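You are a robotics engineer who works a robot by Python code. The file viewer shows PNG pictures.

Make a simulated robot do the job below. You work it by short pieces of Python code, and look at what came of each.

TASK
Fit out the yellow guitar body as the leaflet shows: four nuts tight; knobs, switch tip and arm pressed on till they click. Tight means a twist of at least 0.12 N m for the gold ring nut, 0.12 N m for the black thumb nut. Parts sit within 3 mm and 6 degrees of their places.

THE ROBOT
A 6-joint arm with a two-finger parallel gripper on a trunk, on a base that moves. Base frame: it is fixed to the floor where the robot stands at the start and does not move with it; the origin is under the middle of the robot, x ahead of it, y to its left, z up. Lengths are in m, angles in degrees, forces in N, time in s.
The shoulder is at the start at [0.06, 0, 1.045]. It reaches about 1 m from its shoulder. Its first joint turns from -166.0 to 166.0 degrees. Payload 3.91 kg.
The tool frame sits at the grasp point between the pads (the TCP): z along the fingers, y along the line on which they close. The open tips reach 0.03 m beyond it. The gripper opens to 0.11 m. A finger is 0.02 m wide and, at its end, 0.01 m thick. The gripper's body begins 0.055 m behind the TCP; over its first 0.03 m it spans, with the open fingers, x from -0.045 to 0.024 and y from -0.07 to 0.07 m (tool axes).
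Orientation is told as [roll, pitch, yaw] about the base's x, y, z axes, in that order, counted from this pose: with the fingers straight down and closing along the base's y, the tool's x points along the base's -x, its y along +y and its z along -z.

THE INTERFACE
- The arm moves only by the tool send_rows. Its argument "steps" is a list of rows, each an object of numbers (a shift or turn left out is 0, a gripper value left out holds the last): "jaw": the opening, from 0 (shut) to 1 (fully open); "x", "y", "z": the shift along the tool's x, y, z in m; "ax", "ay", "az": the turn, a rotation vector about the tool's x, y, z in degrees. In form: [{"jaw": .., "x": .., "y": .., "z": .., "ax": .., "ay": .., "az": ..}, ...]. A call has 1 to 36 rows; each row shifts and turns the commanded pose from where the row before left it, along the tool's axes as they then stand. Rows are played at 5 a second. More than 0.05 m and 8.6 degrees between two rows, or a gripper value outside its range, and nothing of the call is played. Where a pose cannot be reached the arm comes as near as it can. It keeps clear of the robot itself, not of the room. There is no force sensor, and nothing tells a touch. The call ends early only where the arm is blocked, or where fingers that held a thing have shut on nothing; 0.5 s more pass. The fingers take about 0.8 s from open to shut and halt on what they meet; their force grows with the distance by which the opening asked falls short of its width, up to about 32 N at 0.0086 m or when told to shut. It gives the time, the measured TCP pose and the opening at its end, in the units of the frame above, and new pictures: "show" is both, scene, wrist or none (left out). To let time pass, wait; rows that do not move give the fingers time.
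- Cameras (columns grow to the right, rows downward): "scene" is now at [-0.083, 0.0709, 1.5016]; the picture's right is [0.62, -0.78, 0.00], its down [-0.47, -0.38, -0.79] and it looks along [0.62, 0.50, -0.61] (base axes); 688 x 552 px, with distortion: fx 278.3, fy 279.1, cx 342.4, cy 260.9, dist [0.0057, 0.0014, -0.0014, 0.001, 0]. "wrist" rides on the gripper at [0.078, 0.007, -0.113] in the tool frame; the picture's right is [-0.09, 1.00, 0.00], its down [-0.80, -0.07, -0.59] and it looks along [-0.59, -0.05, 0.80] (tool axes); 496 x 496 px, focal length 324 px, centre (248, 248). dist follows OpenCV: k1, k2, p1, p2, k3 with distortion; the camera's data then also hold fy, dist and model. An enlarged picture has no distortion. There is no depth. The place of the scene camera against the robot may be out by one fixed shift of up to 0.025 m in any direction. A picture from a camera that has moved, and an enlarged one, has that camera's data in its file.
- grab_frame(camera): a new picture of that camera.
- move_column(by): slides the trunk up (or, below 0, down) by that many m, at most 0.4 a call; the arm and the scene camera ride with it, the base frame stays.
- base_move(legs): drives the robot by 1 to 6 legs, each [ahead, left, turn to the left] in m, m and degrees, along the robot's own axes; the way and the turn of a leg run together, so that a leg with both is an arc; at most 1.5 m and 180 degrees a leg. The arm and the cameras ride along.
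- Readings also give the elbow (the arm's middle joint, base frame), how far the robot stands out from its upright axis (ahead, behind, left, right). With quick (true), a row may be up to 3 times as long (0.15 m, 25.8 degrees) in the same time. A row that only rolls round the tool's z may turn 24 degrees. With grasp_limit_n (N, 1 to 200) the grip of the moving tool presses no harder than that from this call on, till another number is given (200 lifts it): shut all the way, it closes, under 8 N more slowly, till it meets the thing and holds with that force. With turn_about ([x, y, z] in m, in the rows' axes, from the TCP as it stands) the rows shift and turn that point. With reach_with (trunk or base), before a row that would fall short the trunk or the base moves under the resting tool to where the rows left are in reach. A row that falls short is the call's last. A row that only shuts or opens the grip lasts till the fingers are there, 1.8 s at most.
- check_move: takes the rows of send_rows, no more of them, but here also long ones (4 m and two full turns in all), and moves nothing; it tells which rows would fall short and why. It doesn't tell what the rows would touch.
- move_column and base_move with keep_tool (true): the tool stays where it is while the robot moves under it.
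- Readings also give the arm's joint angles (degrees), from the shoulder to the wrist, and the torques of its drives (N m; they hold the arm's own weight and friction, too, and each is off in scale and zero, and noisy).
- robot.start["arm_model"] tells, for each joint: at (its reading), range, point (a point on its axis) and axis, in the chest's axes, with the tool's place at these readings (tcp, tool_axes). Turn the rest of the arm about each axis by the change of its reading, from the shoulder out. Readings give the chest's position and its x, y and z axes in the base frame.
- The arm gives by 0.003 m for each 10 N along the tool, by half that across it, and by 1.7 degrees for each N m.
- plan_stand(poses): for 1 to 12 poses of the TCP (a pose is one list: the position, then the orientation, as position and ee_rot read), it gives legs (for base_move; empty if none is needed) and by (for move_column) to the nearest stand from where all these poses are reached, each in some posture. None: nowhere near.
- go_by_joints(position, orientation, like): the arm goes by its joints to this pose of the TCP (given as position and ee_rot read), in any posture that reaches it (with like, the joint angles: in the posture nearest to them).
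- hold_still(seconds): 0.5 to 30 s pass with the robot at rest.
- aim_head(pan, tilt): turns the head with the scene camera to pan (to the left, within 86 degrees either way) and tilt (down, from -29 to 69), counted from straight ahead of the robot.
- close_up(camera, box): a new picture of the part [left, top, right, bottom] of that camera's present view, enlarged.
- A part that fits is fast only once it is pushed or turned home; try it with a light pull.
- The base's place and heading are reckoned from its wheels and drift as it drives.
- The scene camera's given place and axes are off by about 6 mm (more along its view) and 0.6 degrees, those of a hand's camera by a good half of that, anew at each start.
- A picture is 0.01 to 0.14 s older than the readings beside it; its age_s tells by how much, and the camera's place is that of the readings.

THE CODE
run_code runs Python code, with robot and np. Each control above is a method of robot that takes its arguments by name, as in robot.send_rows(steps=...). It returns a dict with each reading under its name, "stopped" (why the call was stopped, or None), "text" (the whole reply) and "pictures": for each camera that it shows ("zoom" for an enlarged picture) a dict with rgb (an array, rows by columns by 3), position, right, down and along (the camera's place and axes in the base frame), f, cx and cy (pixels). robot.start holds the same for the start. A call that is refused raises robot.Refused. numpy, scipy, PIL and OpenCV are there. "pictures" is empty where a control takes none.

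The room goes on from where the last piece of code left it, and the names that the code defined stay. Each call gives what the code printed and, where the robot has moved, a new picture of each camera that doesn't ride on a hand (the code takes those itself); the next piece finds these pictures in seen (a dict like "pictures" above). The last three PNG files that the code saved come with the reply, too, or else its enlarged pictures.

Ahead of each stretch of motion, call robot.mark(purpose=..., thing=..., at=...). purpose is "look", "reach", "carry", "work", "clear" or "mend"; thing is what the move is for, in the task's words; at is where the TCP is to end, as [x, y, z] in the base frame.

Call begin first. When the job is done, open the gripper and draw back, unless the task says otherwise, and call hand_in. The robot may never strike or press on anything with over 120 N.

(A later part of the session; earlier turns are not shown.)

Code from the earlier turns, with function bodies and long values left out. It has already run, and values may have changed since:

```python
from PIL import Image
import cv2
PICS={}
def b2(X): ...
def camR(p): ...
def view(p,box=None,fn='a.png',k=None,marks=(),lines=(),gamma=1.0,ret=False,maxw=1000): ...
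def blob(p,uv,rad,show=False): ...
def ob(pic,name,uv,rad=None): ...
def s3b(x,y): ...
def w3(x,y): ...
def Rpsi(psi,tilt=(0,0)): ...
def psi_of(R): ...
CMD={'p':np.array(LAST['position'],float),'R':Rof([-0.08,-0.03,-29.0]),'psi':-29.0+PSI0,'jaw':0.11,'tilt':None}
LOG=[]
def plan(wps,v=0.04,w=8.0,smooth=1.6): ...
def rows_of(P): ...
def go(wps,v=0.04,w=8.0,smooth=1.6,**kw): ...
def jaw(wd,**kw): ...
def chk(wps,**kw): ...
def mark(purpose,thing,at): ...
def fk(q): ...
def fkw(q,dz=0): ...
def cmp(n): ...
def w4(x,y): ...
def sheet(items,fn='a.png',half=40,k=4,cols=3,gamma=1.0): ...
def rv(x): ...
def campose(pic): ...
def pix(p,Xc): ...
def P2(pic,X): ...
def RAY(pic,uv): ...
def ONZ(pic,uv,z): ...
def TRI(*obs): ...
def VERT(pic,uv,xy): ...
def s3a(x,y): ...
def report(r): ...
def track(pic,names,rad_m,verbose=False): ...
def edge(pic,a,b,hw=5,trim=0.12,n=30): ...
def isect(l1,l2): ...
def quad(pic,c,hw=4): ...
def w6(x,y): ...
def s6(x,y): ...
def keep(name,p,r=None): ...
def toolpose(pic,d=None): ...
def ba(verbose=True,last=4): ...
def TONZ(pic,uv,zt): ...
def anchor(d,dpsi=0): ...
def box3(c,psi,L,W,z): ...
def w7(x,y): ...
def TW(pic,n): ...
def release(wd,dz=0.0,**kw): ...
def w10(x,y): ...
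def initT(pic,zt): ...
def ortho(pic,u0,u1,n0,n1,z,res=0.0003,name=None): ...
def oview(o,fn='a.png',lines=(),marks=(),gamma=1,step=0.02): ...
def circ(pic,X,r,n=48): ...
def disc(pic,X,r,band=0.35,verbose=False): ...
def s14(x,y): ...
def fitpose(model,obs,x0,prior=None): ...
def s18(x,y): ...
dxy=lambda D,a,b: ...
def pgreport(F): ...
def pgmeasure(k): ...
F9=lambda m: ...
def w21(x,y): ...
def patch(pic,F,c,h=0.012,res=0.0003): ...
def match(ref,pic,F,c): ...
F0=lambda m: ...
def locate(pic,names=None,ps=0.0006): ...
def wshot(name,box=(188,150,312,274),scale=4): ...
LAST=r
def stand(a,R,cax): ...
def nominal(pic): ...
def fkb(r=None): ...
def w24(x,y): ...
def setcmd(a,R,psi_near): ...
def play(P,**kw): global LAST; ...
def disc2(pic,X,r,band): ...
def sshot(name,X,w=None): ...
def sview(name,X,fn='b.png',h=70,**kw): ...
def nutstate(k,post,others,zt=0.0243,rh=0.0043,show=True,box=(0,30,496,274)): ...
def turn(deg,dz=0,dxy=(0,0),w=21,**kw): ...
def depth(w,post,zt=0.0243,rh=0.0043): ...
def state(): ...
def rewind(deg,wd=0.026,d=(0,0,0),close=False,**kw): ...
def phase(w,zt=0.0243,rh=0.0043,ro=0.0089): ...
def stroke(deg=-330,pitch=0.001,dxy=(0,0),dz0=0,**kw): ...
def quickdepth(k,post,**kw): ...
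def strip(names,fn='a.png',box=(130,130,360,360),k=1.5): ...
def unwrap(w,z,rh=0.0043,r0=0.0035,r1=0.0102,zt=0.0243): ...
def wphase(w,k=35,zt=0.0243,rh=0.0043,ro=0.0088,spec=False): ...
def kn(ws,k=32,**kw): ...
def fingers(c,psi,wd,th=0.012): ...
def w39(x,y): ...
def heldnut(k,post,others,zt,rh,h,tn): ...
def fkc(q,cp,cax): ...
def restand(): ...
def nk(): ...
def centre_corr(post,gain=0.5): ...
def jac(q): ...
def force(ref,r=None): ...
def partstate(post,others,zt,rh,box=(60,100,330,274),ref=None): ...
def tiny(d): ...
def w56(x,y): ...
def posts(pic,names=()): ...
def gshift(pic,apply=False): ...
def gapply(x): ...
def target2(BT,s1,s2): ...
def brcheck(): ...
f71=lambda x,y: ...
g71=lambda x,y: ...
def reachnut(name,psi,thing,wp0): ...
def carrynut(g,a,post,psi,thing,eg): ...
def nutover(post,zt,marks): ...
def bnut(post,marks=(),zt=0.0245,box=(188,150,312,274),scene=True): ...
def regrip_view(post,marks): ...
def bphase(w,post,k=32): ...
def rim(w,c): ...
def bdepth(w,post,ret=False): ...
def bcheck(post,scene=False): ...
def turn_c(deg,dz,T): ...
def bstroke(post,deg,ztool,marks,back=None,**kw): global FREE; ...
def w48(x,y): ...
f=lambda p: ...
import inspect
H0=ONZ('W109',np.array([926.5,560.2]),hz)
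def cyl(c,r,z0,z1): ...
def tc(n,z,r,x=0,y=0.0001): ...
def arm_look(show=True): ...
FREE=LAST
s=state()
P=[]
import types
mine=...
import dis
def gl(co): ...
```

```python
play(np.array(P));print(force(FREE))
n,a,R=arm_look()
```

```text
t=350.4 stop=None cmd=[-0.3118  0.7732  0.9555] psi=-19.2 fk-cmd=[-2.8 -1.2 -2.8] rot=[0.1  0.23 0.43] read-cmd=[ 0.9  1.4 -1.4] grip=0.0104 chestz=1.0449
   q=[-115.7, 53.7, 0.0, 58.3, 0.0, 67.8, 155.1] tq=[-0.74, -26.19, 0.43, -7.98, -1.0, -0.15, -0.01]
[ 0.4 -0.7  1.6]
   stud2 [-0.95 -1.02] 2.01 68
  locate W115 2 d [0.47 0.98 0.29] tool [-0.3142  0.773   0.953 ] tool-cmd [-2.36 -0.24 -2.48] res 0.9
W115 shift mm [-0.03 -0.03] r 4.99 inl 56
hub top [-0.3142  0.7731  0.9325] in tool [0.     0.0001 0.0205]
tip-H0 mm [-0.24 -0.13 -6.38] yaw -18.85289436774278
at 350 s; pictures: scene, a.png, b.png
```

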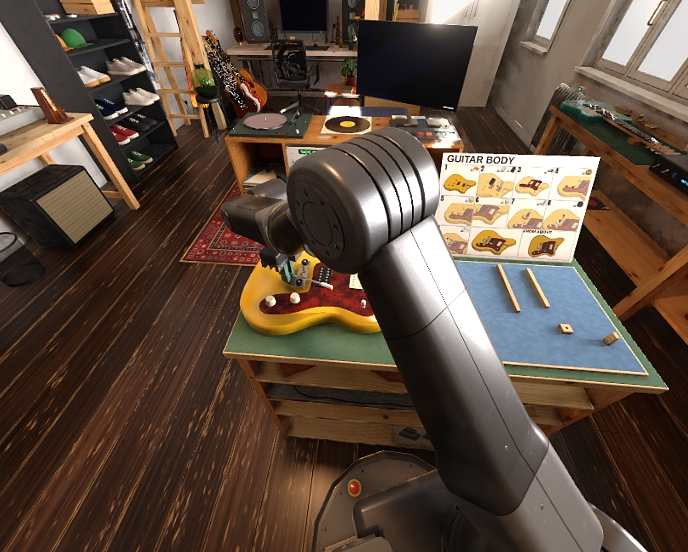

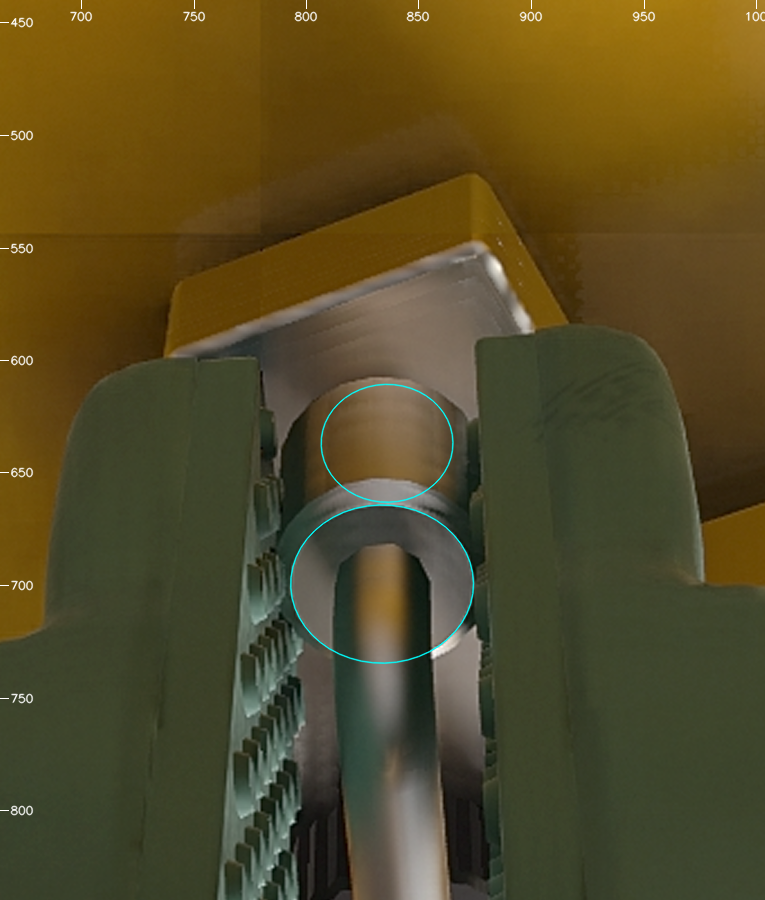

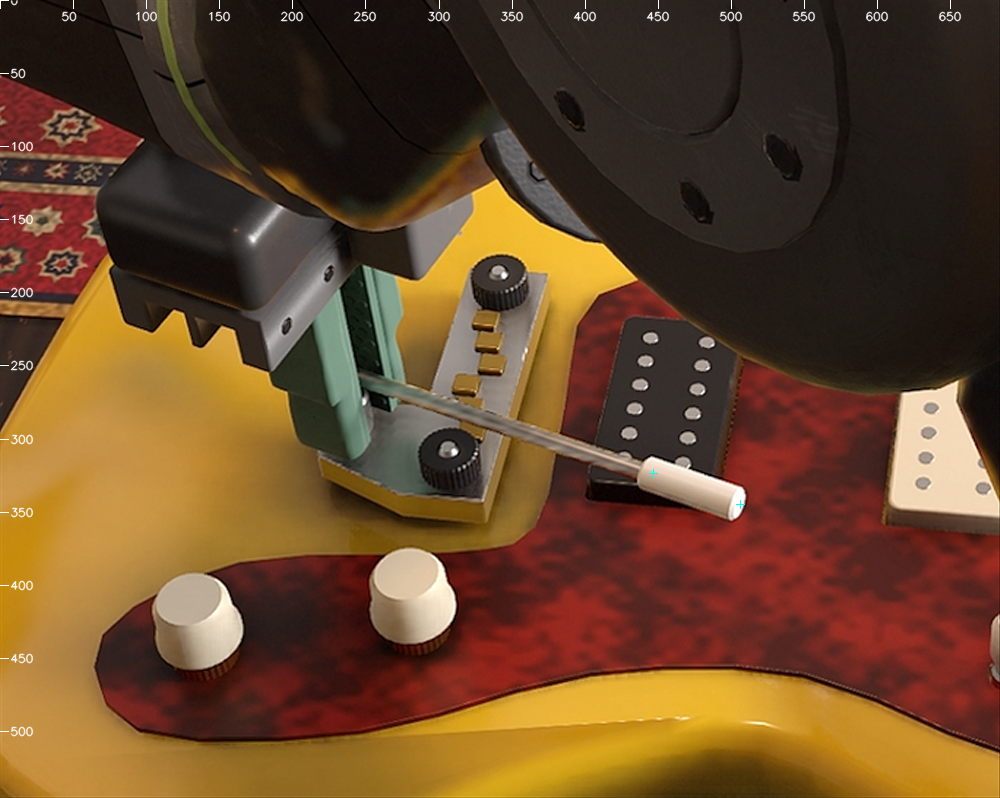

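```python
FREE=LAST
s=state();mark('work','tremolo arm',[s[0],s[1],s[2]-0.0036]);P=[]
for dz in (0.0025,0.005,0.0075,0.010,0.0125,0.0125):
    t=s.copy();t[2]-=dz;P.append(t)
play(np.array(P));print(force(FREE))
n,a,R=arm_look()
```

```text
t=351.6 stop=None cmd=[-0.3118  0.7732  0.943 ] psi=-19.2 fk-cmd=[-2.3 -0.1  5.3] rot=[0.06 0.27 0.11] read-cmd=[0.9 1.  4.6] grip=0.0105 chestz=1.0458
   q=[-115.5, 54.4, 0.0, 57.9, 0.1, 67.6, 155.2] tq=[1.51, -16.42, 0.6, -4.89, -0.73, -1.32, -0.01]
[ 1.7 -6.4 16.6]
   stud2 [-0.12  0.  ] 2.04 66
  locate W116 2 d [-0.08  0.03 -0.  ] tool [-0.3142  0.7731  0.9483] tool-cmd [-2.36 -0.07  5.25] res 0.7
W116 shift mm [ 0.03 -0.43] r 5.21 inl 35
hub top [-0.3142  0.7728  0.9278] in tool [-0.0002 -0.0003  0.0205]
tip-H0 mm [ -0.27   0.01 -11.15] yaw -19.16202797682423
at 352 s; pictures: scene, a.png, b.png
```

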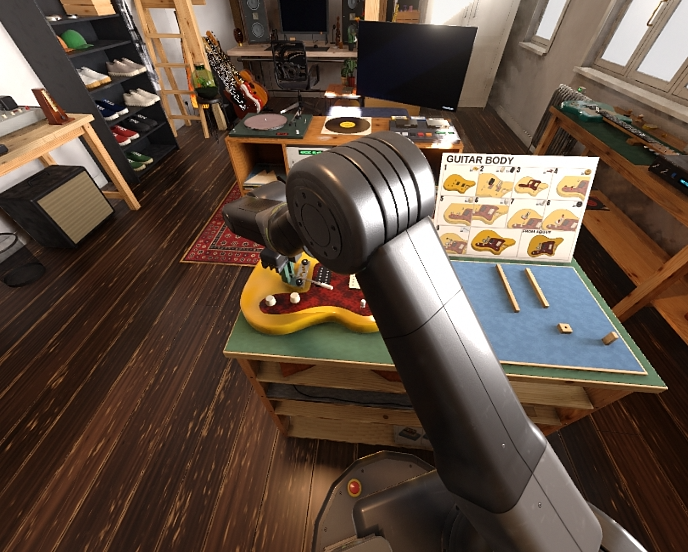

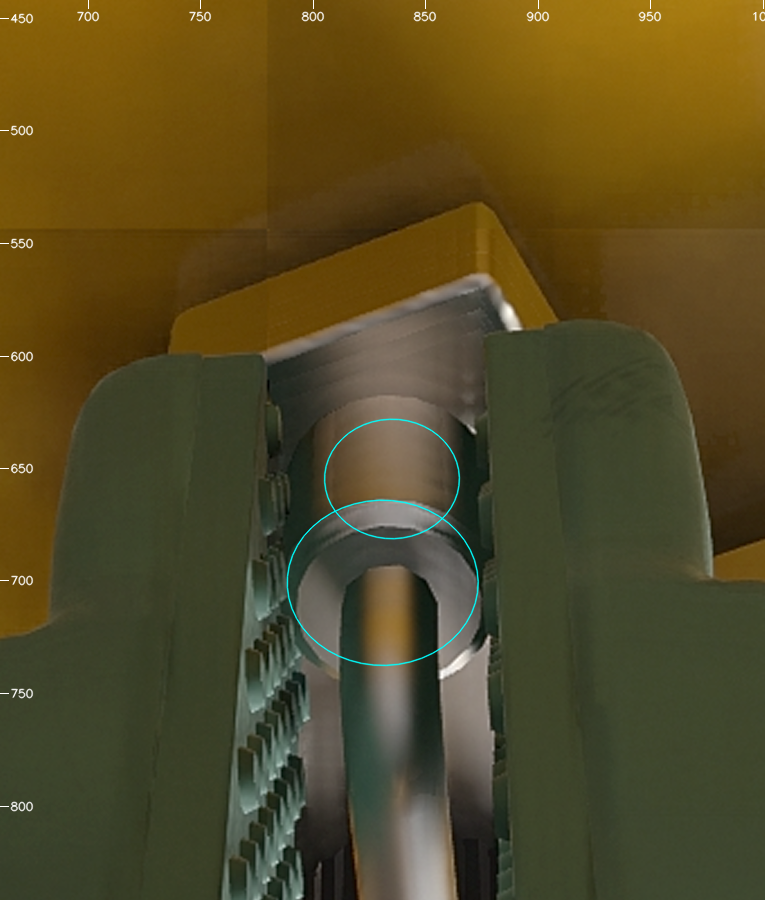

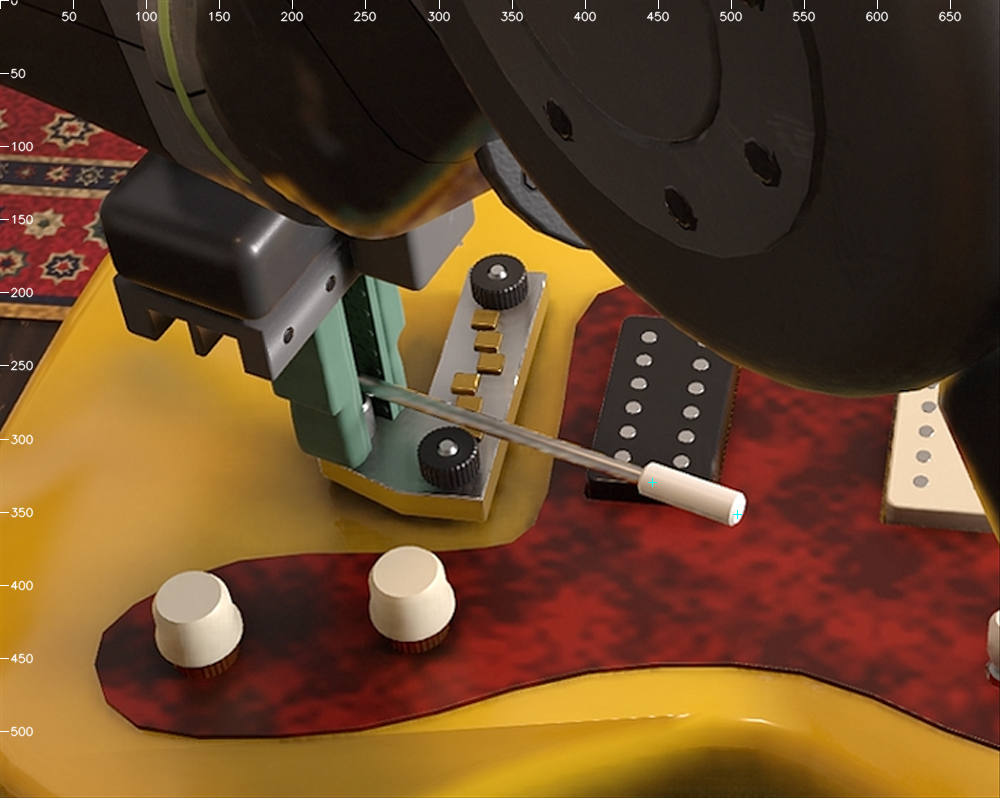

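```python
def hubz(n,z0):
    a,R=toolpose(n);best=None
    for z in z0:
        u,c,r_=disc(n,np.r_[H0[:2],z],0.005,0.12,True);print(z,u,VERT(n,u,H0[:2]),VERT(n,u,(a+R@[0,0.0001,0.02])[:2]))
    return u,c,r_
u,c,r_=hubz(n,[0.929,0.9295,0.930])
view(n,[760,580,910,780],'a.png',gamma=0.7,lines=[circ(n,c,r_),circ(n,H0,0.006)])
view(n,[760,580,910,780],'b.png',gamma=0.7)
for i,(cc,rr) in enumerate(LOG):
    if 54<=i<=86: print(i,np.round(b2(cc['p']),4),round(float(cc['psi']),1),round(float(cc['jaw']),4),rr['joint torques'])
```

```text
W116 shift mm [ 0.5  -0.42] r 4.99 inl 58
0.929 [833.6395 711.2965] (np.float64(0.93), np.float64(0.17)) (np.float64(0.9304), np.float64(0.04))
W116 shift mm [ 0.25 -0.3 ] r 4.99 inl 58
0.9295 [833.6789 711.4508] (np.float64(0.9301), np.float64(0.17)) (np.float64(0.9304), np.float64(0.03))
W116 shift mm [ 0.01 -0.19] r 4.98 inl 58
0.93 [833.636  711.7011] (np.float64(0.9301), np.float64(0.17)) (np.float64(0.9305), np.float64(0.04))
54 [0.456  0.7441 0.908 ] 70.0 0.0 [-0.07, -23.97, 0.45, -6.29, -0.79, 0.07, -0.03]
55 [-0.3285  0.6797  0.9655] 118.0 0.0 [0.56, -22.8, 0.16, -7.46, -0.94, 0.12, -0.16]
56 [-0.329   0.6805  0.954 ] 118.0 0.0 [0.35, -23.69, 0.38, -7.67, -0.87, 0.09, -0.18]
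57 [-0.329   0.6805  0.9455] 118.0 0.0 [0.67, -15.87, 0.11, -4.76, -0.42, -0.9, -0.2]
58 [-0.329   0.6805  0.94  ] 118.0 0.0 [-0.88, -11.69, 0.36, -3.41, 0.2, -1.29, -0.1]
59 [-0.329   0.6805  0.9525] 118.0 0.0 [0.79, -27.69, 0.19, -9.68, -1.39, -0.35, -0.11]
60 [-0.329   0.6805  0.9505] 118.0 0.032 [-0.14, -24.37, 0.42, -6.72, -0.88, -0.09, -0.11]
61 [-0.2706  0.6951  0.9358] 118.0 0.028 [-0.28, -22.82, 0.71, -6.44, -0.97, -0.1, -0.08]
62 [-0.2708  0.6949  0.9358] 118.0 0.0 [0.53, -23.06, 0.34, -5.37, -1.01, 0.51, -0.07]
63 [-0.2708  0.6949  0.9358] 117.7 0.0 [-0.31, -21.14, 0.61, -6.27, -0.65, 0.2, -0.1]
64 [-0.2708  0.6949  0.9358] 117.4 0.0 [-0.49, -21.31, 0.2, -5.81, -0.77, 0.13, -0.1]
65 [-0.2708  0.6949  0.9358] 117.1 0.0 [0.89, -23.02, 0.35, -5.27, -0.9, 0.45, -0.08]
66 [-0.2708  0.6949  0.9358] 116.8 0.0 [-1.73, -22.96, 0.34, -5.22, -0.39, 0.63, -0.05]
67 [-0.2708  0.6949  0.9358] 103.8 0.0 [0.65, -23.8, 0.53, -6.72, -0.96, -0.18, 0.01]
68 [-0.2708  0.6949  0.9358] 101.8 0.0 [0.83, -21.42, 0.18, -7.39, -0.78, -0.36, 0.06]
69 [-0.2708  0.6949  0.9358] 99.8 0.0 [1.02, -21.89, 0.77, -7.32, -0.83, -0.39, 0.11]
70 [-0.2708  0.6949  0.9358] 99.8 0.028 [0.3, -22.53, 0.22, -7.0, -0.91, 0.14, -0.14]
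71 [0.4663 0.9086 0.9087] 85.0 0.037 [-0.01, -30.4, 0.09, -8.33, -1.03, 0.02, -0.03]
72 [0.4663 0.9086 0.9087] 85.0 0.0 [-0.02, -30.45, 0.41, -7.98, -0.98, -0.02, -0.12]
73 [-0.2706  0.6943  0.9655] 112.0 0.0 [0.13, -21.78, 0.51, -7.47, -1.04, -0.01, -0.04]
74 [-0.2709  0.6944  0.955 ] 112.0 0.0 [-0.59, -21.95, 0.31, -6.76, -0.62, -0.03, -0.07]
75 [-0.2709  0.6944  0.943 ] 112.0 0.0 [-1.7, -10.46, 0.69, -2.24, 0.55, -0.72, -0.08]
76 [-0.2709  0.6944  0.954 ] 112.0 0.0 [-0.51, -25.67, 0.47, -7.99, -0.85, 0.02, -0.23]
77 [-0.2709  0.6944  0.952 ] 112.0 0.032 [0.01, -21.86, 1.04, -7.35, -0.87, 0.18, -0.13]
78 [0.1139 0.6538 0.9072] 75.0 0.026 [-0.54, -14.86, 0.23, -3.62, -0.66, -0.06, -0.13]
79 [0.1125 0.6548 0.9072] 75.0 0.0 [0.49, -14.96, 0.28, -4.08, -0.6, 0.02, -0.07]
80 [-0.1011  0.6967  0.977 ] 95.0 0.0 [0.07, -17.47, 0.5, -5.98, -0.79, 0.01, -0.2]
81 [-0.1012  0.6966  0.9628] 95.0 0.0 [0.44, -17.84, 0.15, -6.65, -0.85, -0.01, -0.12]
82 [-0.1014  0.6961  0.9555] 95.0 0.0 [-0.05, -16.55, 0.3, -5.07, -0.47, 0.18, 0.01]
83 [-0.1014  0.6961  0.944 ] 95.0 0.0 [-0.2, -11.07, 0.21, -3.1, -0.07, -0.23, -0.11]
84 [-0.1014  0.6961  0.9415] 95.0 0.0 [0.05, -7.57, 0.03, -1.42, 0.21, -0.46, -0.09]
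85 [-0.1014  0.6961  0.9516] 95.0 0.0 [-1.68, -19.99, 0.27, -6.66, -0.66, 0.01, -0.05]
86 [-0.1014  0.6961  0.9496] 95.0 0.024 [0.22, -17.63, 0.13, -5.93, -0.76, 0.04, -0.09]
at 352 s; pictures: a.png, b.png
```

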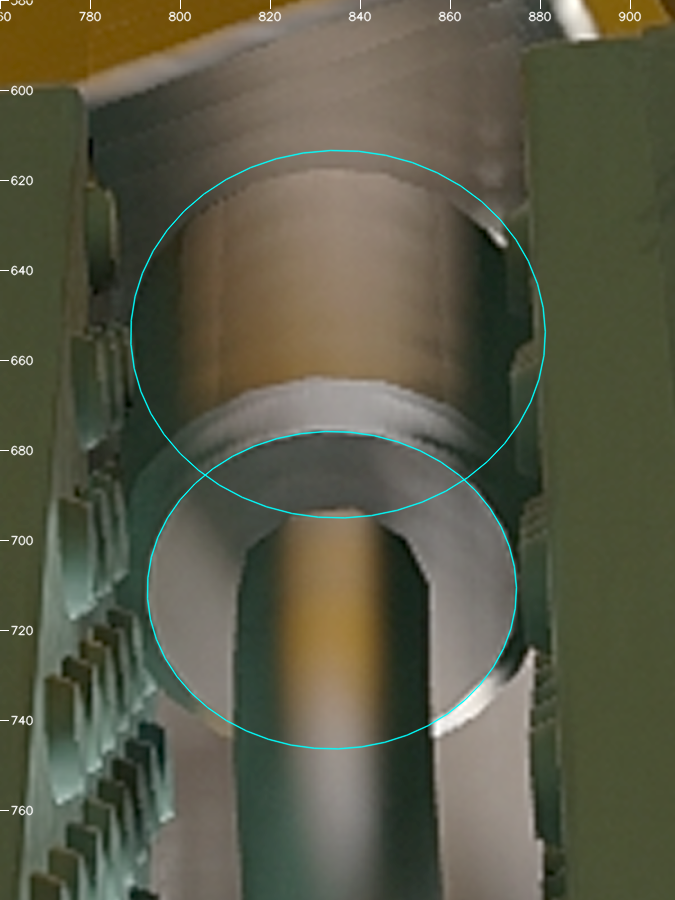

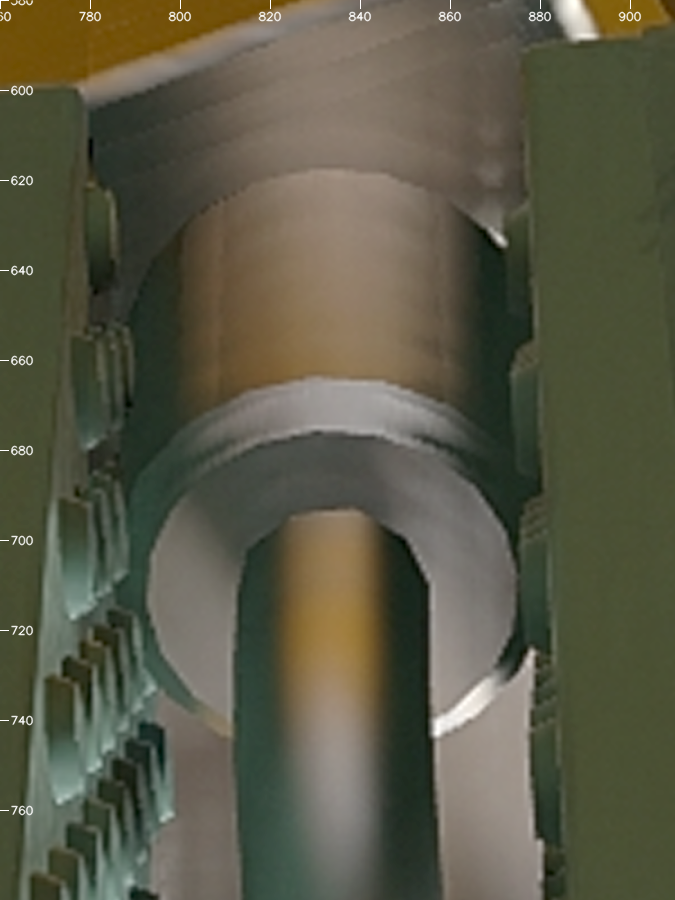

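```python
def align(nA,nB,boxes):
    A_=cv2.cvtColor(PICS[nA]['rgb'],cv2.COLOR_RGB2GRAY).astype(np.float32);B_=cv2.cvtColor(PICS[nB]['rgb'],cv2.COLOR_RGB2GRAY).astype(np.float32);out=[]
    for l_,t_,r2,b_ in boxes:
        M=np.array([[1,0,l_],[0,1,t_]],np.float32)
        res=cv2.matchTemplate(B_[t_-12:b_+12,l_-12:r2+12],A_[t_:b_,l_:r2],cv2.TM_CCOEFF_NORMED);_,_,_,loc=cv2.minMaxLoc(res);M[0,2]+=loc[0]-12;M[1,2]+=loc[1]-12
        cc_,M=cv2.findTransformECC(A_[t_:b_,l_:r2],B_,M,cv2.MOTION_TRANSLATION,(3,100,1e-6),None,1);out.append((M[0,2]-l_,M[1,2]-t_,cc_))
    return np.array(out)
BX=[(100,385,170,460),(248,370,318,445),(318,170,365,215),(284,300,332,340)]
print(align('S115','S116',BX));print(align('S114','S115',BX))
print('handle',align('S115','S116',[(470,328,514,360)]),align('S114','S115',[(470,310,514,342)]))
for z in (0.001,): print('px per mm z',P2('S115',H0+[0.01,-0.003,0.028+z])-P2('S115',H0+[0.01,-0.003,0.028]),'n',P2('S115',H0+[0.01,-0.002,0.028])-P2('S115',H0+[0.01,-0.003,0.028]),'u',P2('S115',H0+[0.011,-0.003,0.028])-P2('S115',H0+[0.01,-0.003,0.028]))
ims=[view(x,[215,225,335,345],k=5,gamma=0.7,ret=True) for x in ('S114','S115','S116')]
Image.fromarray(np.hstack(ims)).save('a.png')
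```

```text
[[-0.2393 -1.5499  0.9967]
 [-0.7026 -1.5136  0.9971]
 [-0.6233 -0.3664  0.9909]
 [-0.6022 -1.0176  0.9806]]
[[-0.1466  0.0481  0.9987]
 [-0.144   0.0278  0.9986]
 [-0.1798  0.0576  0.9969]
 [-0.1724  0.0896  0.986 ]]
handle [[0.1115 3.8128 0.9957]] [[-22.6147   8.6411   0.7681]]
px per mm z [-0.3159 -1.5646] n [ 0.4869 -1.7133] u [2.2891 0.1305]
at 352 s; pictures: a.png
```

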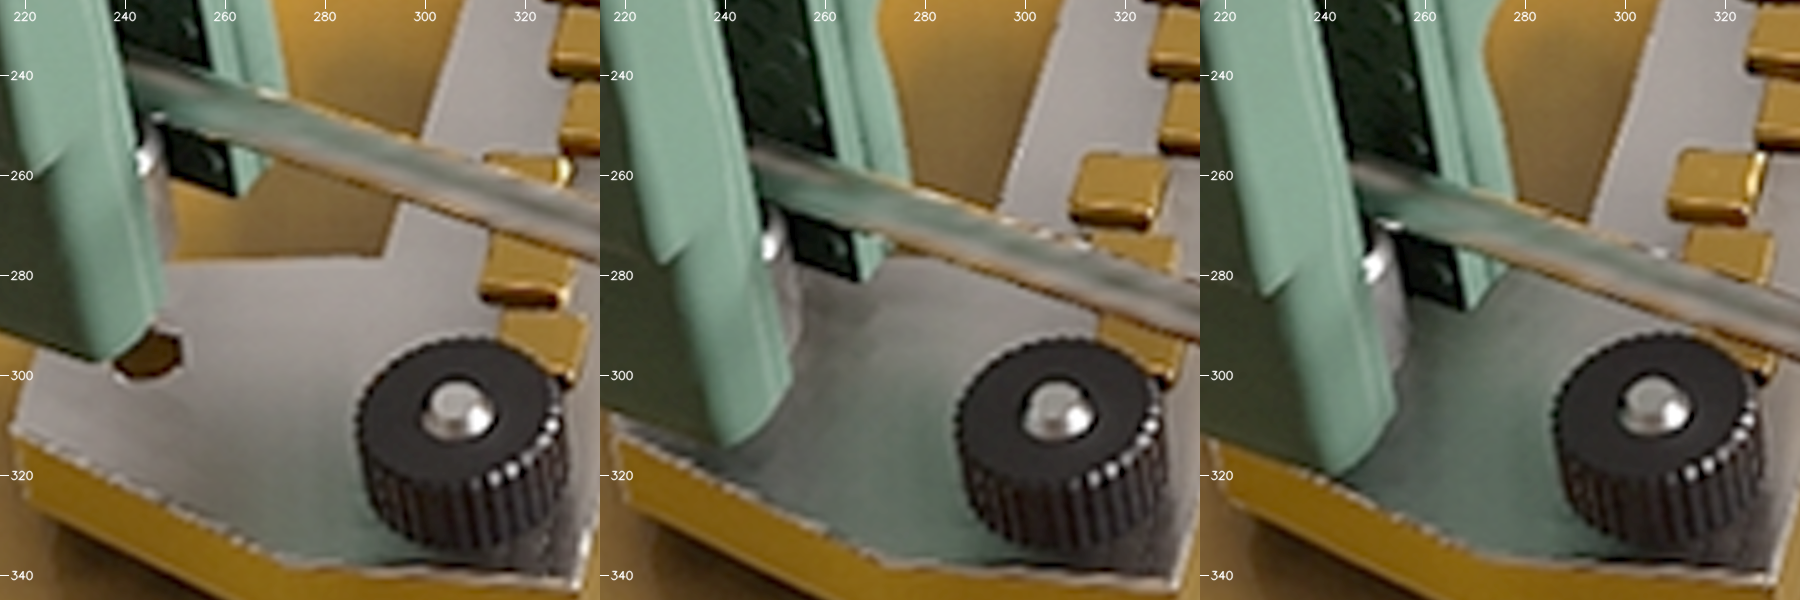

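```python
s=state();P=[]
for z in (0.947,0.951,0.9535,0.9552):
    t=s.copy();t[2]=z;P.append(t)
play(np.array(P));print(force(FREE))
n,a,R=arm_look();u,c,r_=hubz(n,[0.929,0.930])
S_='S'+n[1:]
print(align('S115',S_,BX));print('handle',align('S115',S_,[(470,328,514,360)]))
ims=[view(x,[215,225,335,345],k=5,gamma=0.7,ret=True) for x in ('S115','S116',S_)]
Image.fromarray(np.hstack(ims)).save('c.png')
```

```text
t=352.8 stop=None cmd=[-0.3118  0.7732  0.9552] psi=-19.2 fk-cmd=[-1.6 -0.  -2.5] rot=[0.12 0.37 0.  ] read-cmd=[ 1.3  2.6 -2.2] grip=0.0104 chestz=1.0455
   q=[-115.5, 53.7, 0.0, 58.3, 0.1, 67.7, 155.3] tq=[0.99, -26.24, 0.31, -8.94, -1.29, -0.08, -0.06]
[-1.2 -1.1 -0.8]
   stud2 [ 0.04 -0.26] 2.03 66
  locate W117 2 d [-0.24  0.29 -0.02] tool [-0.3137  0.7735  0.9527] tool-cmd [-1.86  0.26 -2.48] res 0.8
W117 shift mm [-0.28 -0.59] r 4.81 inl 31
hub top [-0.314   0.773   0.9322] in tool [ 0.0001 -0.0005  0.0205]
tip-H0 mm [ 0.16  0.37 -6.68] yaw -19.276710554163017
W117 shift mm [-0.02  0.58] r 4.92 inl 42
0.929 [835.1598 684.6118] (np.float64(0.9286), np.float64(0.52)) (np.float64(0.9284), np.float64(0.15))
W117 shift mm [ 0.14 -0.86] r 4.97 inl 35
0.93 [825.1428 693.8452] (np.float64(0.9308), np.float64(0.72)) (np.float64(0.9307), np.float64(1.09))
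[[ 0.5214 -0.0616  0.9976]
 [ 0.4626 -0.004   0.9981]
 [ 0.4646  0.0997  0.9942]
 [ 0.47    0.023   0.9821]]
handle [[ 2.7914 -1.5403  0.9957]]
at 353 s; pictures: scene, a.png, b.png, c.png
```

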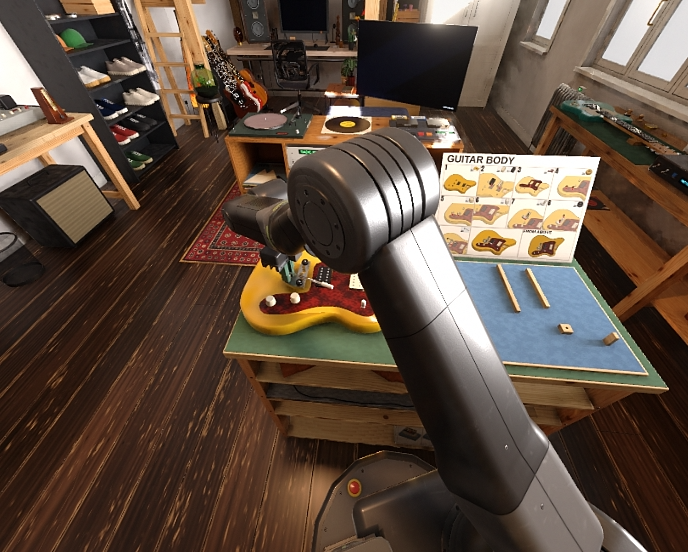

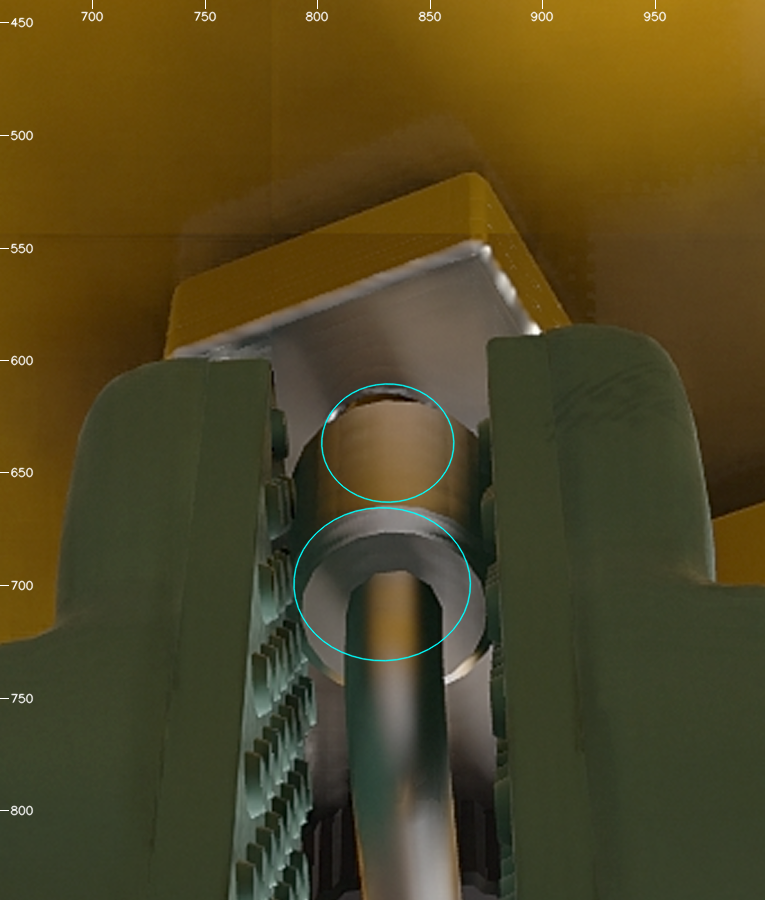

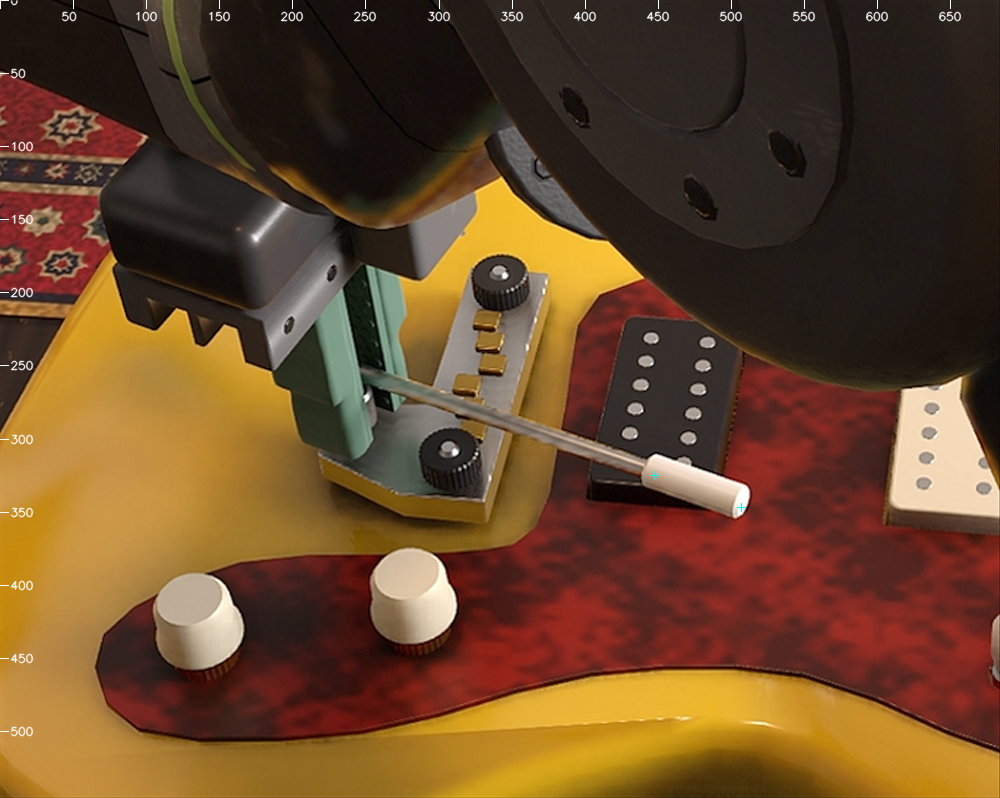

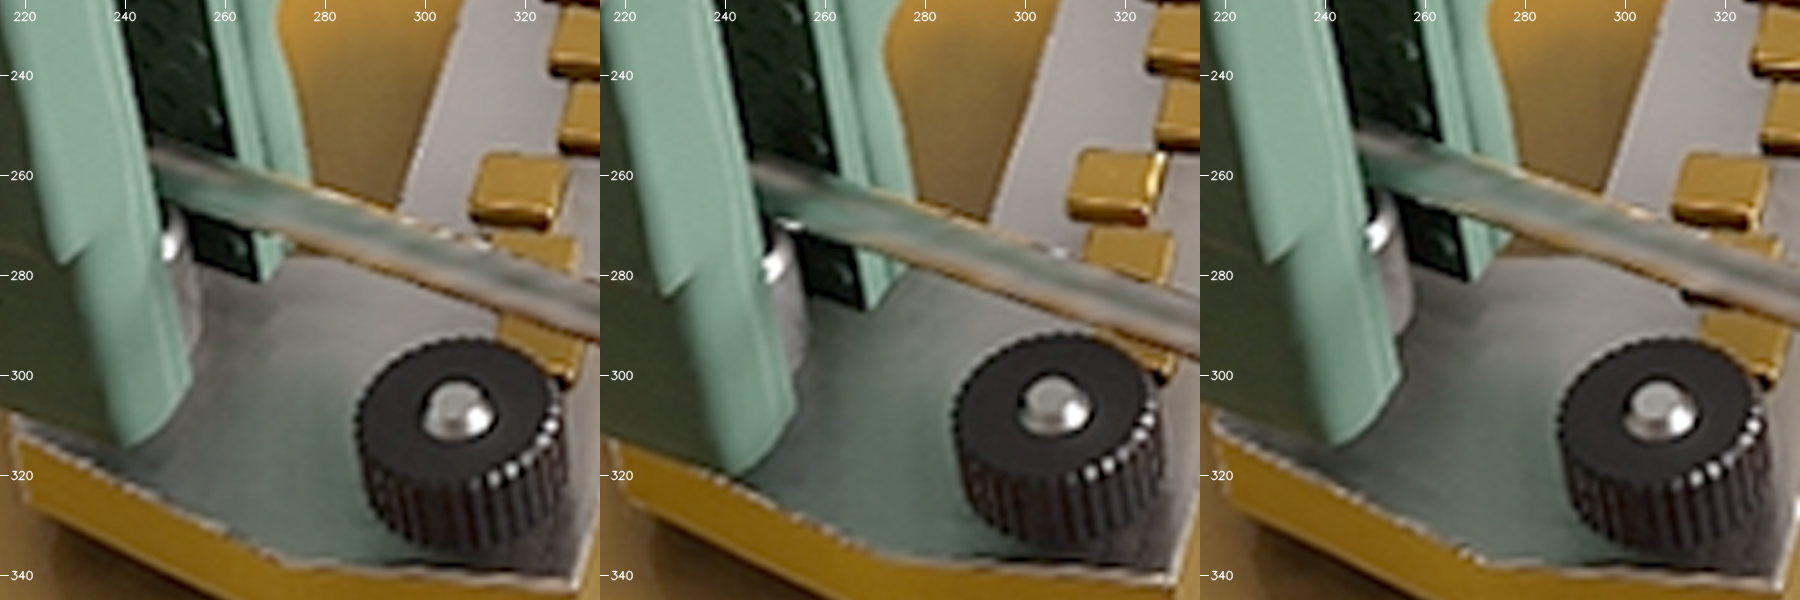

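```python
for nm,p in PICS.items():
    if nm[0]=='W' and 'cmd' in p and nm[1:].isdigit() and 62<=int(nm[1:])<=90: print(nm,np.round(b2(p['cmd'][0]),4),p['region'],p['scale'])
print([k_ for k_ in PICS['W116'].keys()])
print(LAST['text'])
```

```text
W62 [-0.1012  0.6966  0.9628] [188, 140, 436, 290] 4
W63 [-0.1014  0.6961  0.9555] [188, 160, 436, 284] 4
W64 [-0.1014  0.6961  0.944 ] [188, 166, 436, 290] 4
W65 [-0.1014  0.6961  0.9415] [188, 150, 312, 274] 4
W66 [-0.1014  0.6961  0.9516] [188, 150, 312, 274] 4
W67 [0.413  0.8276 0.917 ] [100, 40, 344, 284] 4
W68 [0.4134 0.8267 0.9034] [188, 90, 312, 290] 4
W69 [-0.2709  0.7845  0.964 ] [100, 40, 460, 284] 4
W70 [-0.2702  0.7852  0.951 ] [188, 90, 436, 290] 4
W71 [-0.2702  0.7852  0.9355] [188, 90, 436, 290] 4
W72 [0.3303 0.7139 0.917 ] [188, 130, 312, 254] 4
W73 [0.3304 0.7124 0.9037] [188, 150, 312, 274] 4
W74 [-0.2705  0.8196  0.9625] [188, 50, 496, 290] 4
W75 [-0.2707  0.82    0.9518] [188, 166, 436, 290] 4
W76 [-0.2707  0.82    0.9492] [188, 150, 312, 274] 4
W77 [-0.2705  0.8198  0.9485] [188, 150, 312, 274] 4
W78 [-0.2704  0.8198  0.9495] [188, 150, 312, 274] 4
W79 [-0.2707  0.82    0.9486] [0, 0, 496, 290] 4
W80 [-0.2798  0.835   0.9525] [188, 166, 496, 290] 4
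W81 [-0.2795  0.8353  0.951 ] [188, 150, 312, 274] 4
W82 [-0.2795  0.8351  0.9508] [188, 150, 312, 274] 4
W83 [-0.2795  0.8351  0.9502] [188, 150, 312, 274] 4
W84 [-0.2793  0.8349  0.9507] [188, 166, 496, 290] 4
W85 [-0.2792  0.8349  0.9519] [188, 166, 496, 290] 4
W86 [-0.2792  0.8349  0.9511] [188, 150, 312, 274] 4
W87 [-0.279   0.8348  0.9511] [188, 166, 496, 290] 4
W88 [-0.279   0.8348  0.9511] [188, 150, 312, 274] 4
W89 [-0.279   0.8348  0.9511] [188, 150, 312, 274] 4
W90 [-0.279   0.8348  0.9511] [188, 150, 312, 274] 4
['position', 'right', 'down', 'along', 'f', 'cx', 'cy', 'age_s', 'rgb', 'tcp', 'rot', 'grip', 'q', 'chest', 'head', 'cax', 'cam', 'region', 'scale', 'cmd', 'nom', 'stk', 'nom2']
t: 352.8
position: [0.1855, 0.8148, 0.953]
ee_rot: [-0.1, 0.2, -54.0]
grip_width: 0.0104
joint angles: [-115.5, 53.7, 0.0, 58.3, 0.1, 67.7, 155.3]
joint torques: [0.99, -26.24, 0.31, -8.94, -1.29, -0.08, -0.06]
elbow: [0.1852, 0.4883, 1.34]
joints allow a turn about the tool's z of: [10.0, -320.0]
trunk travel left (down, up): [-0.46, 0.08]
robot x, y, heading: [0.192, 0.1935, -14.4]
stands out: [0.28, 0.28, 0.681, 0.28]
chest position: [0.1882, 0.1951, 1.0455]
chest axes: [[0.9695, -0.2452, 0.0015], [0.2452, 0.9695, -0.002], [-0.001, 0.0023, 1.0]]
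head pan, tilt: [74.0, 45.0]
at 353 s; pictures: none, as the robot has not moved
```

```python
for nm,p in PICS.items():
    if nm[0]=='W' and 'cmd' in p and nm[1:].isdigit() and 46<=int(nm[1:])<=61: print(nm,np.round(b2(p['cmd'][0]),4),p['region'],p['scale'])
def crop(nm,box=(218,176,282,246)):
    p=PICS[nm];l_,t_=p['region'][:2];im=p['rgb'][(box[1]-t_)*4:(box[3]-t_)*4,(box[0]-l_)*4:(box[2]-l_)*4].copy()
    im=cv2.resize(im,None,fx=1.4,fy=1.4);im=(255*(im/255.)**0.75).astype(np.uint8);cv2.putText(im,nm,(5,20),0,0.6,(255,255,255),1)
    for y in range(0,im.shape[0],56): cv2.line(im,(0,y),(im.shape[1],y),(0,255,255),1)
    return im
Image.fromarray(np.vstack([np.hstack([crop(x) for x in ('W63','W64','W65','W66')]),np.hstack([crop(x) for x in ('W49','W50','W51','W52')]),np.hstack([crop(x) for x in ('W114','W115','W116','W117')])])).save('a.png')
```

```text
W46 [-0.2701  0.6943  0.9355] [188, 150, 312, 274] 4
W47 [-0.2701  0.6943  0.9355] [188, 150, 312, 274] 4
W48 [0.4578 0.7428 0.908 ] [130, 0, 496, 284] 4
W49 [-0.3285  0.6797  0.9655] [60, 0, 430, 274] 4
W50 [-0.329   0.6805  0.954 ] [60, 100, 330, 274] 4
W51 [-0.329   0.6805  0.9455] [60, 100, 330, 274] 4
W52 [-0.329   0.6805  0.94  ] [60, 100, 330, 274] 4
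W53 [-0.329   0.6805  0.9525] [60, 100, 330, 274] 4
W54 [-0.2706  0.6951  0.9358] [188, 150, 312, 274] 4
W55 [-0.2708  0.6949  0.9358] [188, 150, 312, 274] 4
W56 [0.4663 0.9086 0.9087] [188, 0, 496, 284] 4
W57 [-0.2706  0.6943  0.9655] [0, 100, 430, 284] 4
W58 [-0.2709  0.6944  0.943 ] [188, 120, 436, 244] 4
W59 [-0.2709  0.6944  0.954 ] [188, 120, 436, 244] 4
W60 [0.1139 0.6538 0.9072] [188, 150, 312, 274] 4
W61 [-0.1011  0.6967  0.977 ] [130, 100, 400, 290] 4
at 353 s; pictures: a.png
```

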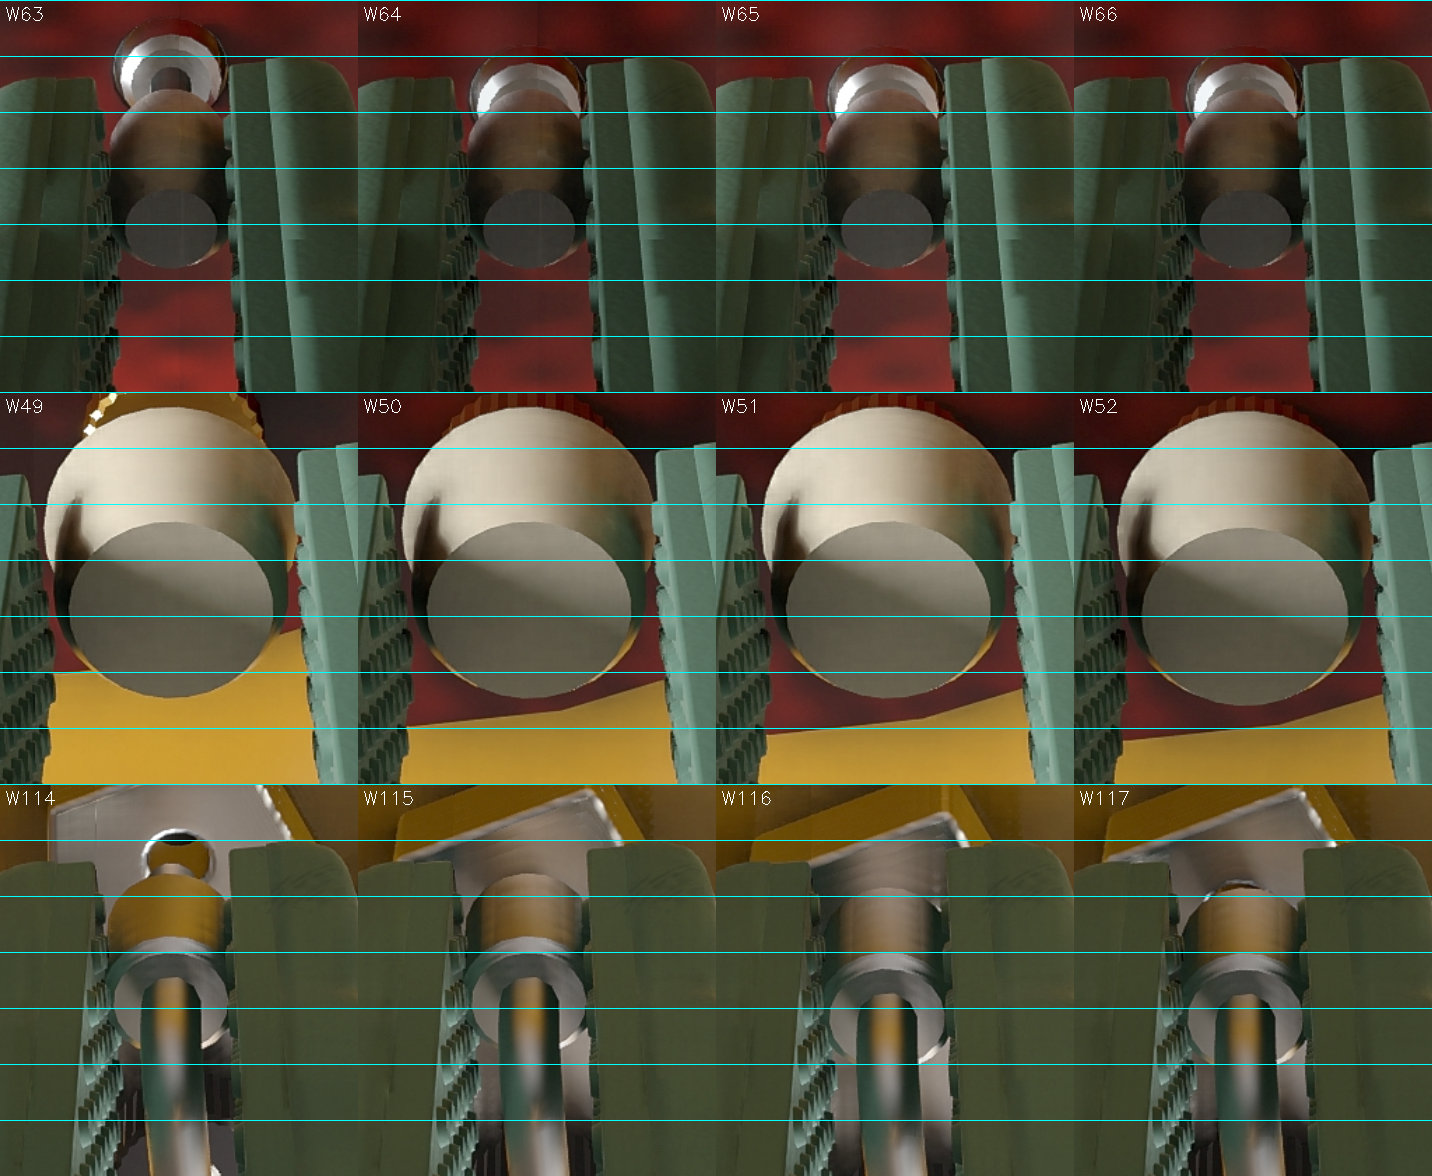

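```python
s=state();mark('mend','tremolo arm',[s[0]-0.0008,s[1],0.975])
go([(s[0]-0.0004,None,0.962,None,None,0.006),(s[0]-0.0008,None,0.975,None,None,0.010)])
n,a,R=arm_look();FREE=LAST
for sl in (0.0,0.0007,0.00125,0.0018,0.0024):
    ll=(11.5-4.3*sl*1000)/7/1000
    u,c,r_=disc(n,a+R@np.array([-ll,0.0001,0.0205-sl]),0.005,0.1,False);print(sl,u,np.round((c-a)@R*1000,2),round(r_*1000,3))
view(n,[760,520,910,760],'a.png',gamma=0.75,lines=[tc(n,0.01925,0.005,-0.00085),tc(n,0.03225,0.006,-0.00085),tc(n,0.04125,0.0025,-0.00085),circ(n,H0,0.0039)])
```

```text
t=354.1 stop=None cmd=[-0.3126  0.7732  0.975 ] psi=-19.2 fk-cmd=[-1.8  0.1 -1.7] rot=[0.18 0.31 0.03] read-cmd=[ 1.8  2.2 -2.3] grip=0.0104 chestz=1.0454
   q=[-115.6, 52.4, 0.0, 57.2, 0.0, 70.1, 155.4] tq=[0.29, -26.63, 0.66, -8.52, -0.99, 0.0, -0.18]
   stud2 [ 0.02 -0.28] 2.04 65
  locate W118 3 d [ 0.04  0.43 -0.5 ] tool [-0.3144  0.7737  0.9728] tool-cmd [-1.77  0.5  -2.24] res 1.5
W118 shift mm [ 0.22 -0.44] r 5.36 inl 36
hub top [-0.3142  0.7734  0.9523] in tool [-0.0004 -0.0002  0.0205]
tip-H0 mm [-0.51  0.66 13.36] yaw -19.254711968039913
0.0 [834.0031 712.0969] [-1.71 -0.05 20.5 ] 5.05
0.0007 [833.9667 712.053 ] [-1.28 -0.02 19.8 ] 5.022
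0.00125 [834.0172 712.1751] [-0.97  0.02 19.25] 5.008
0.0018 [834.08   712.1854] [-0.64  0.06 18.7 ] 4.989
0.0024 [834.0016 712.3561] [-0.3   0.08 18.1 ] 4.985
at 354 s; pictures: scene, b.png, a.png
```

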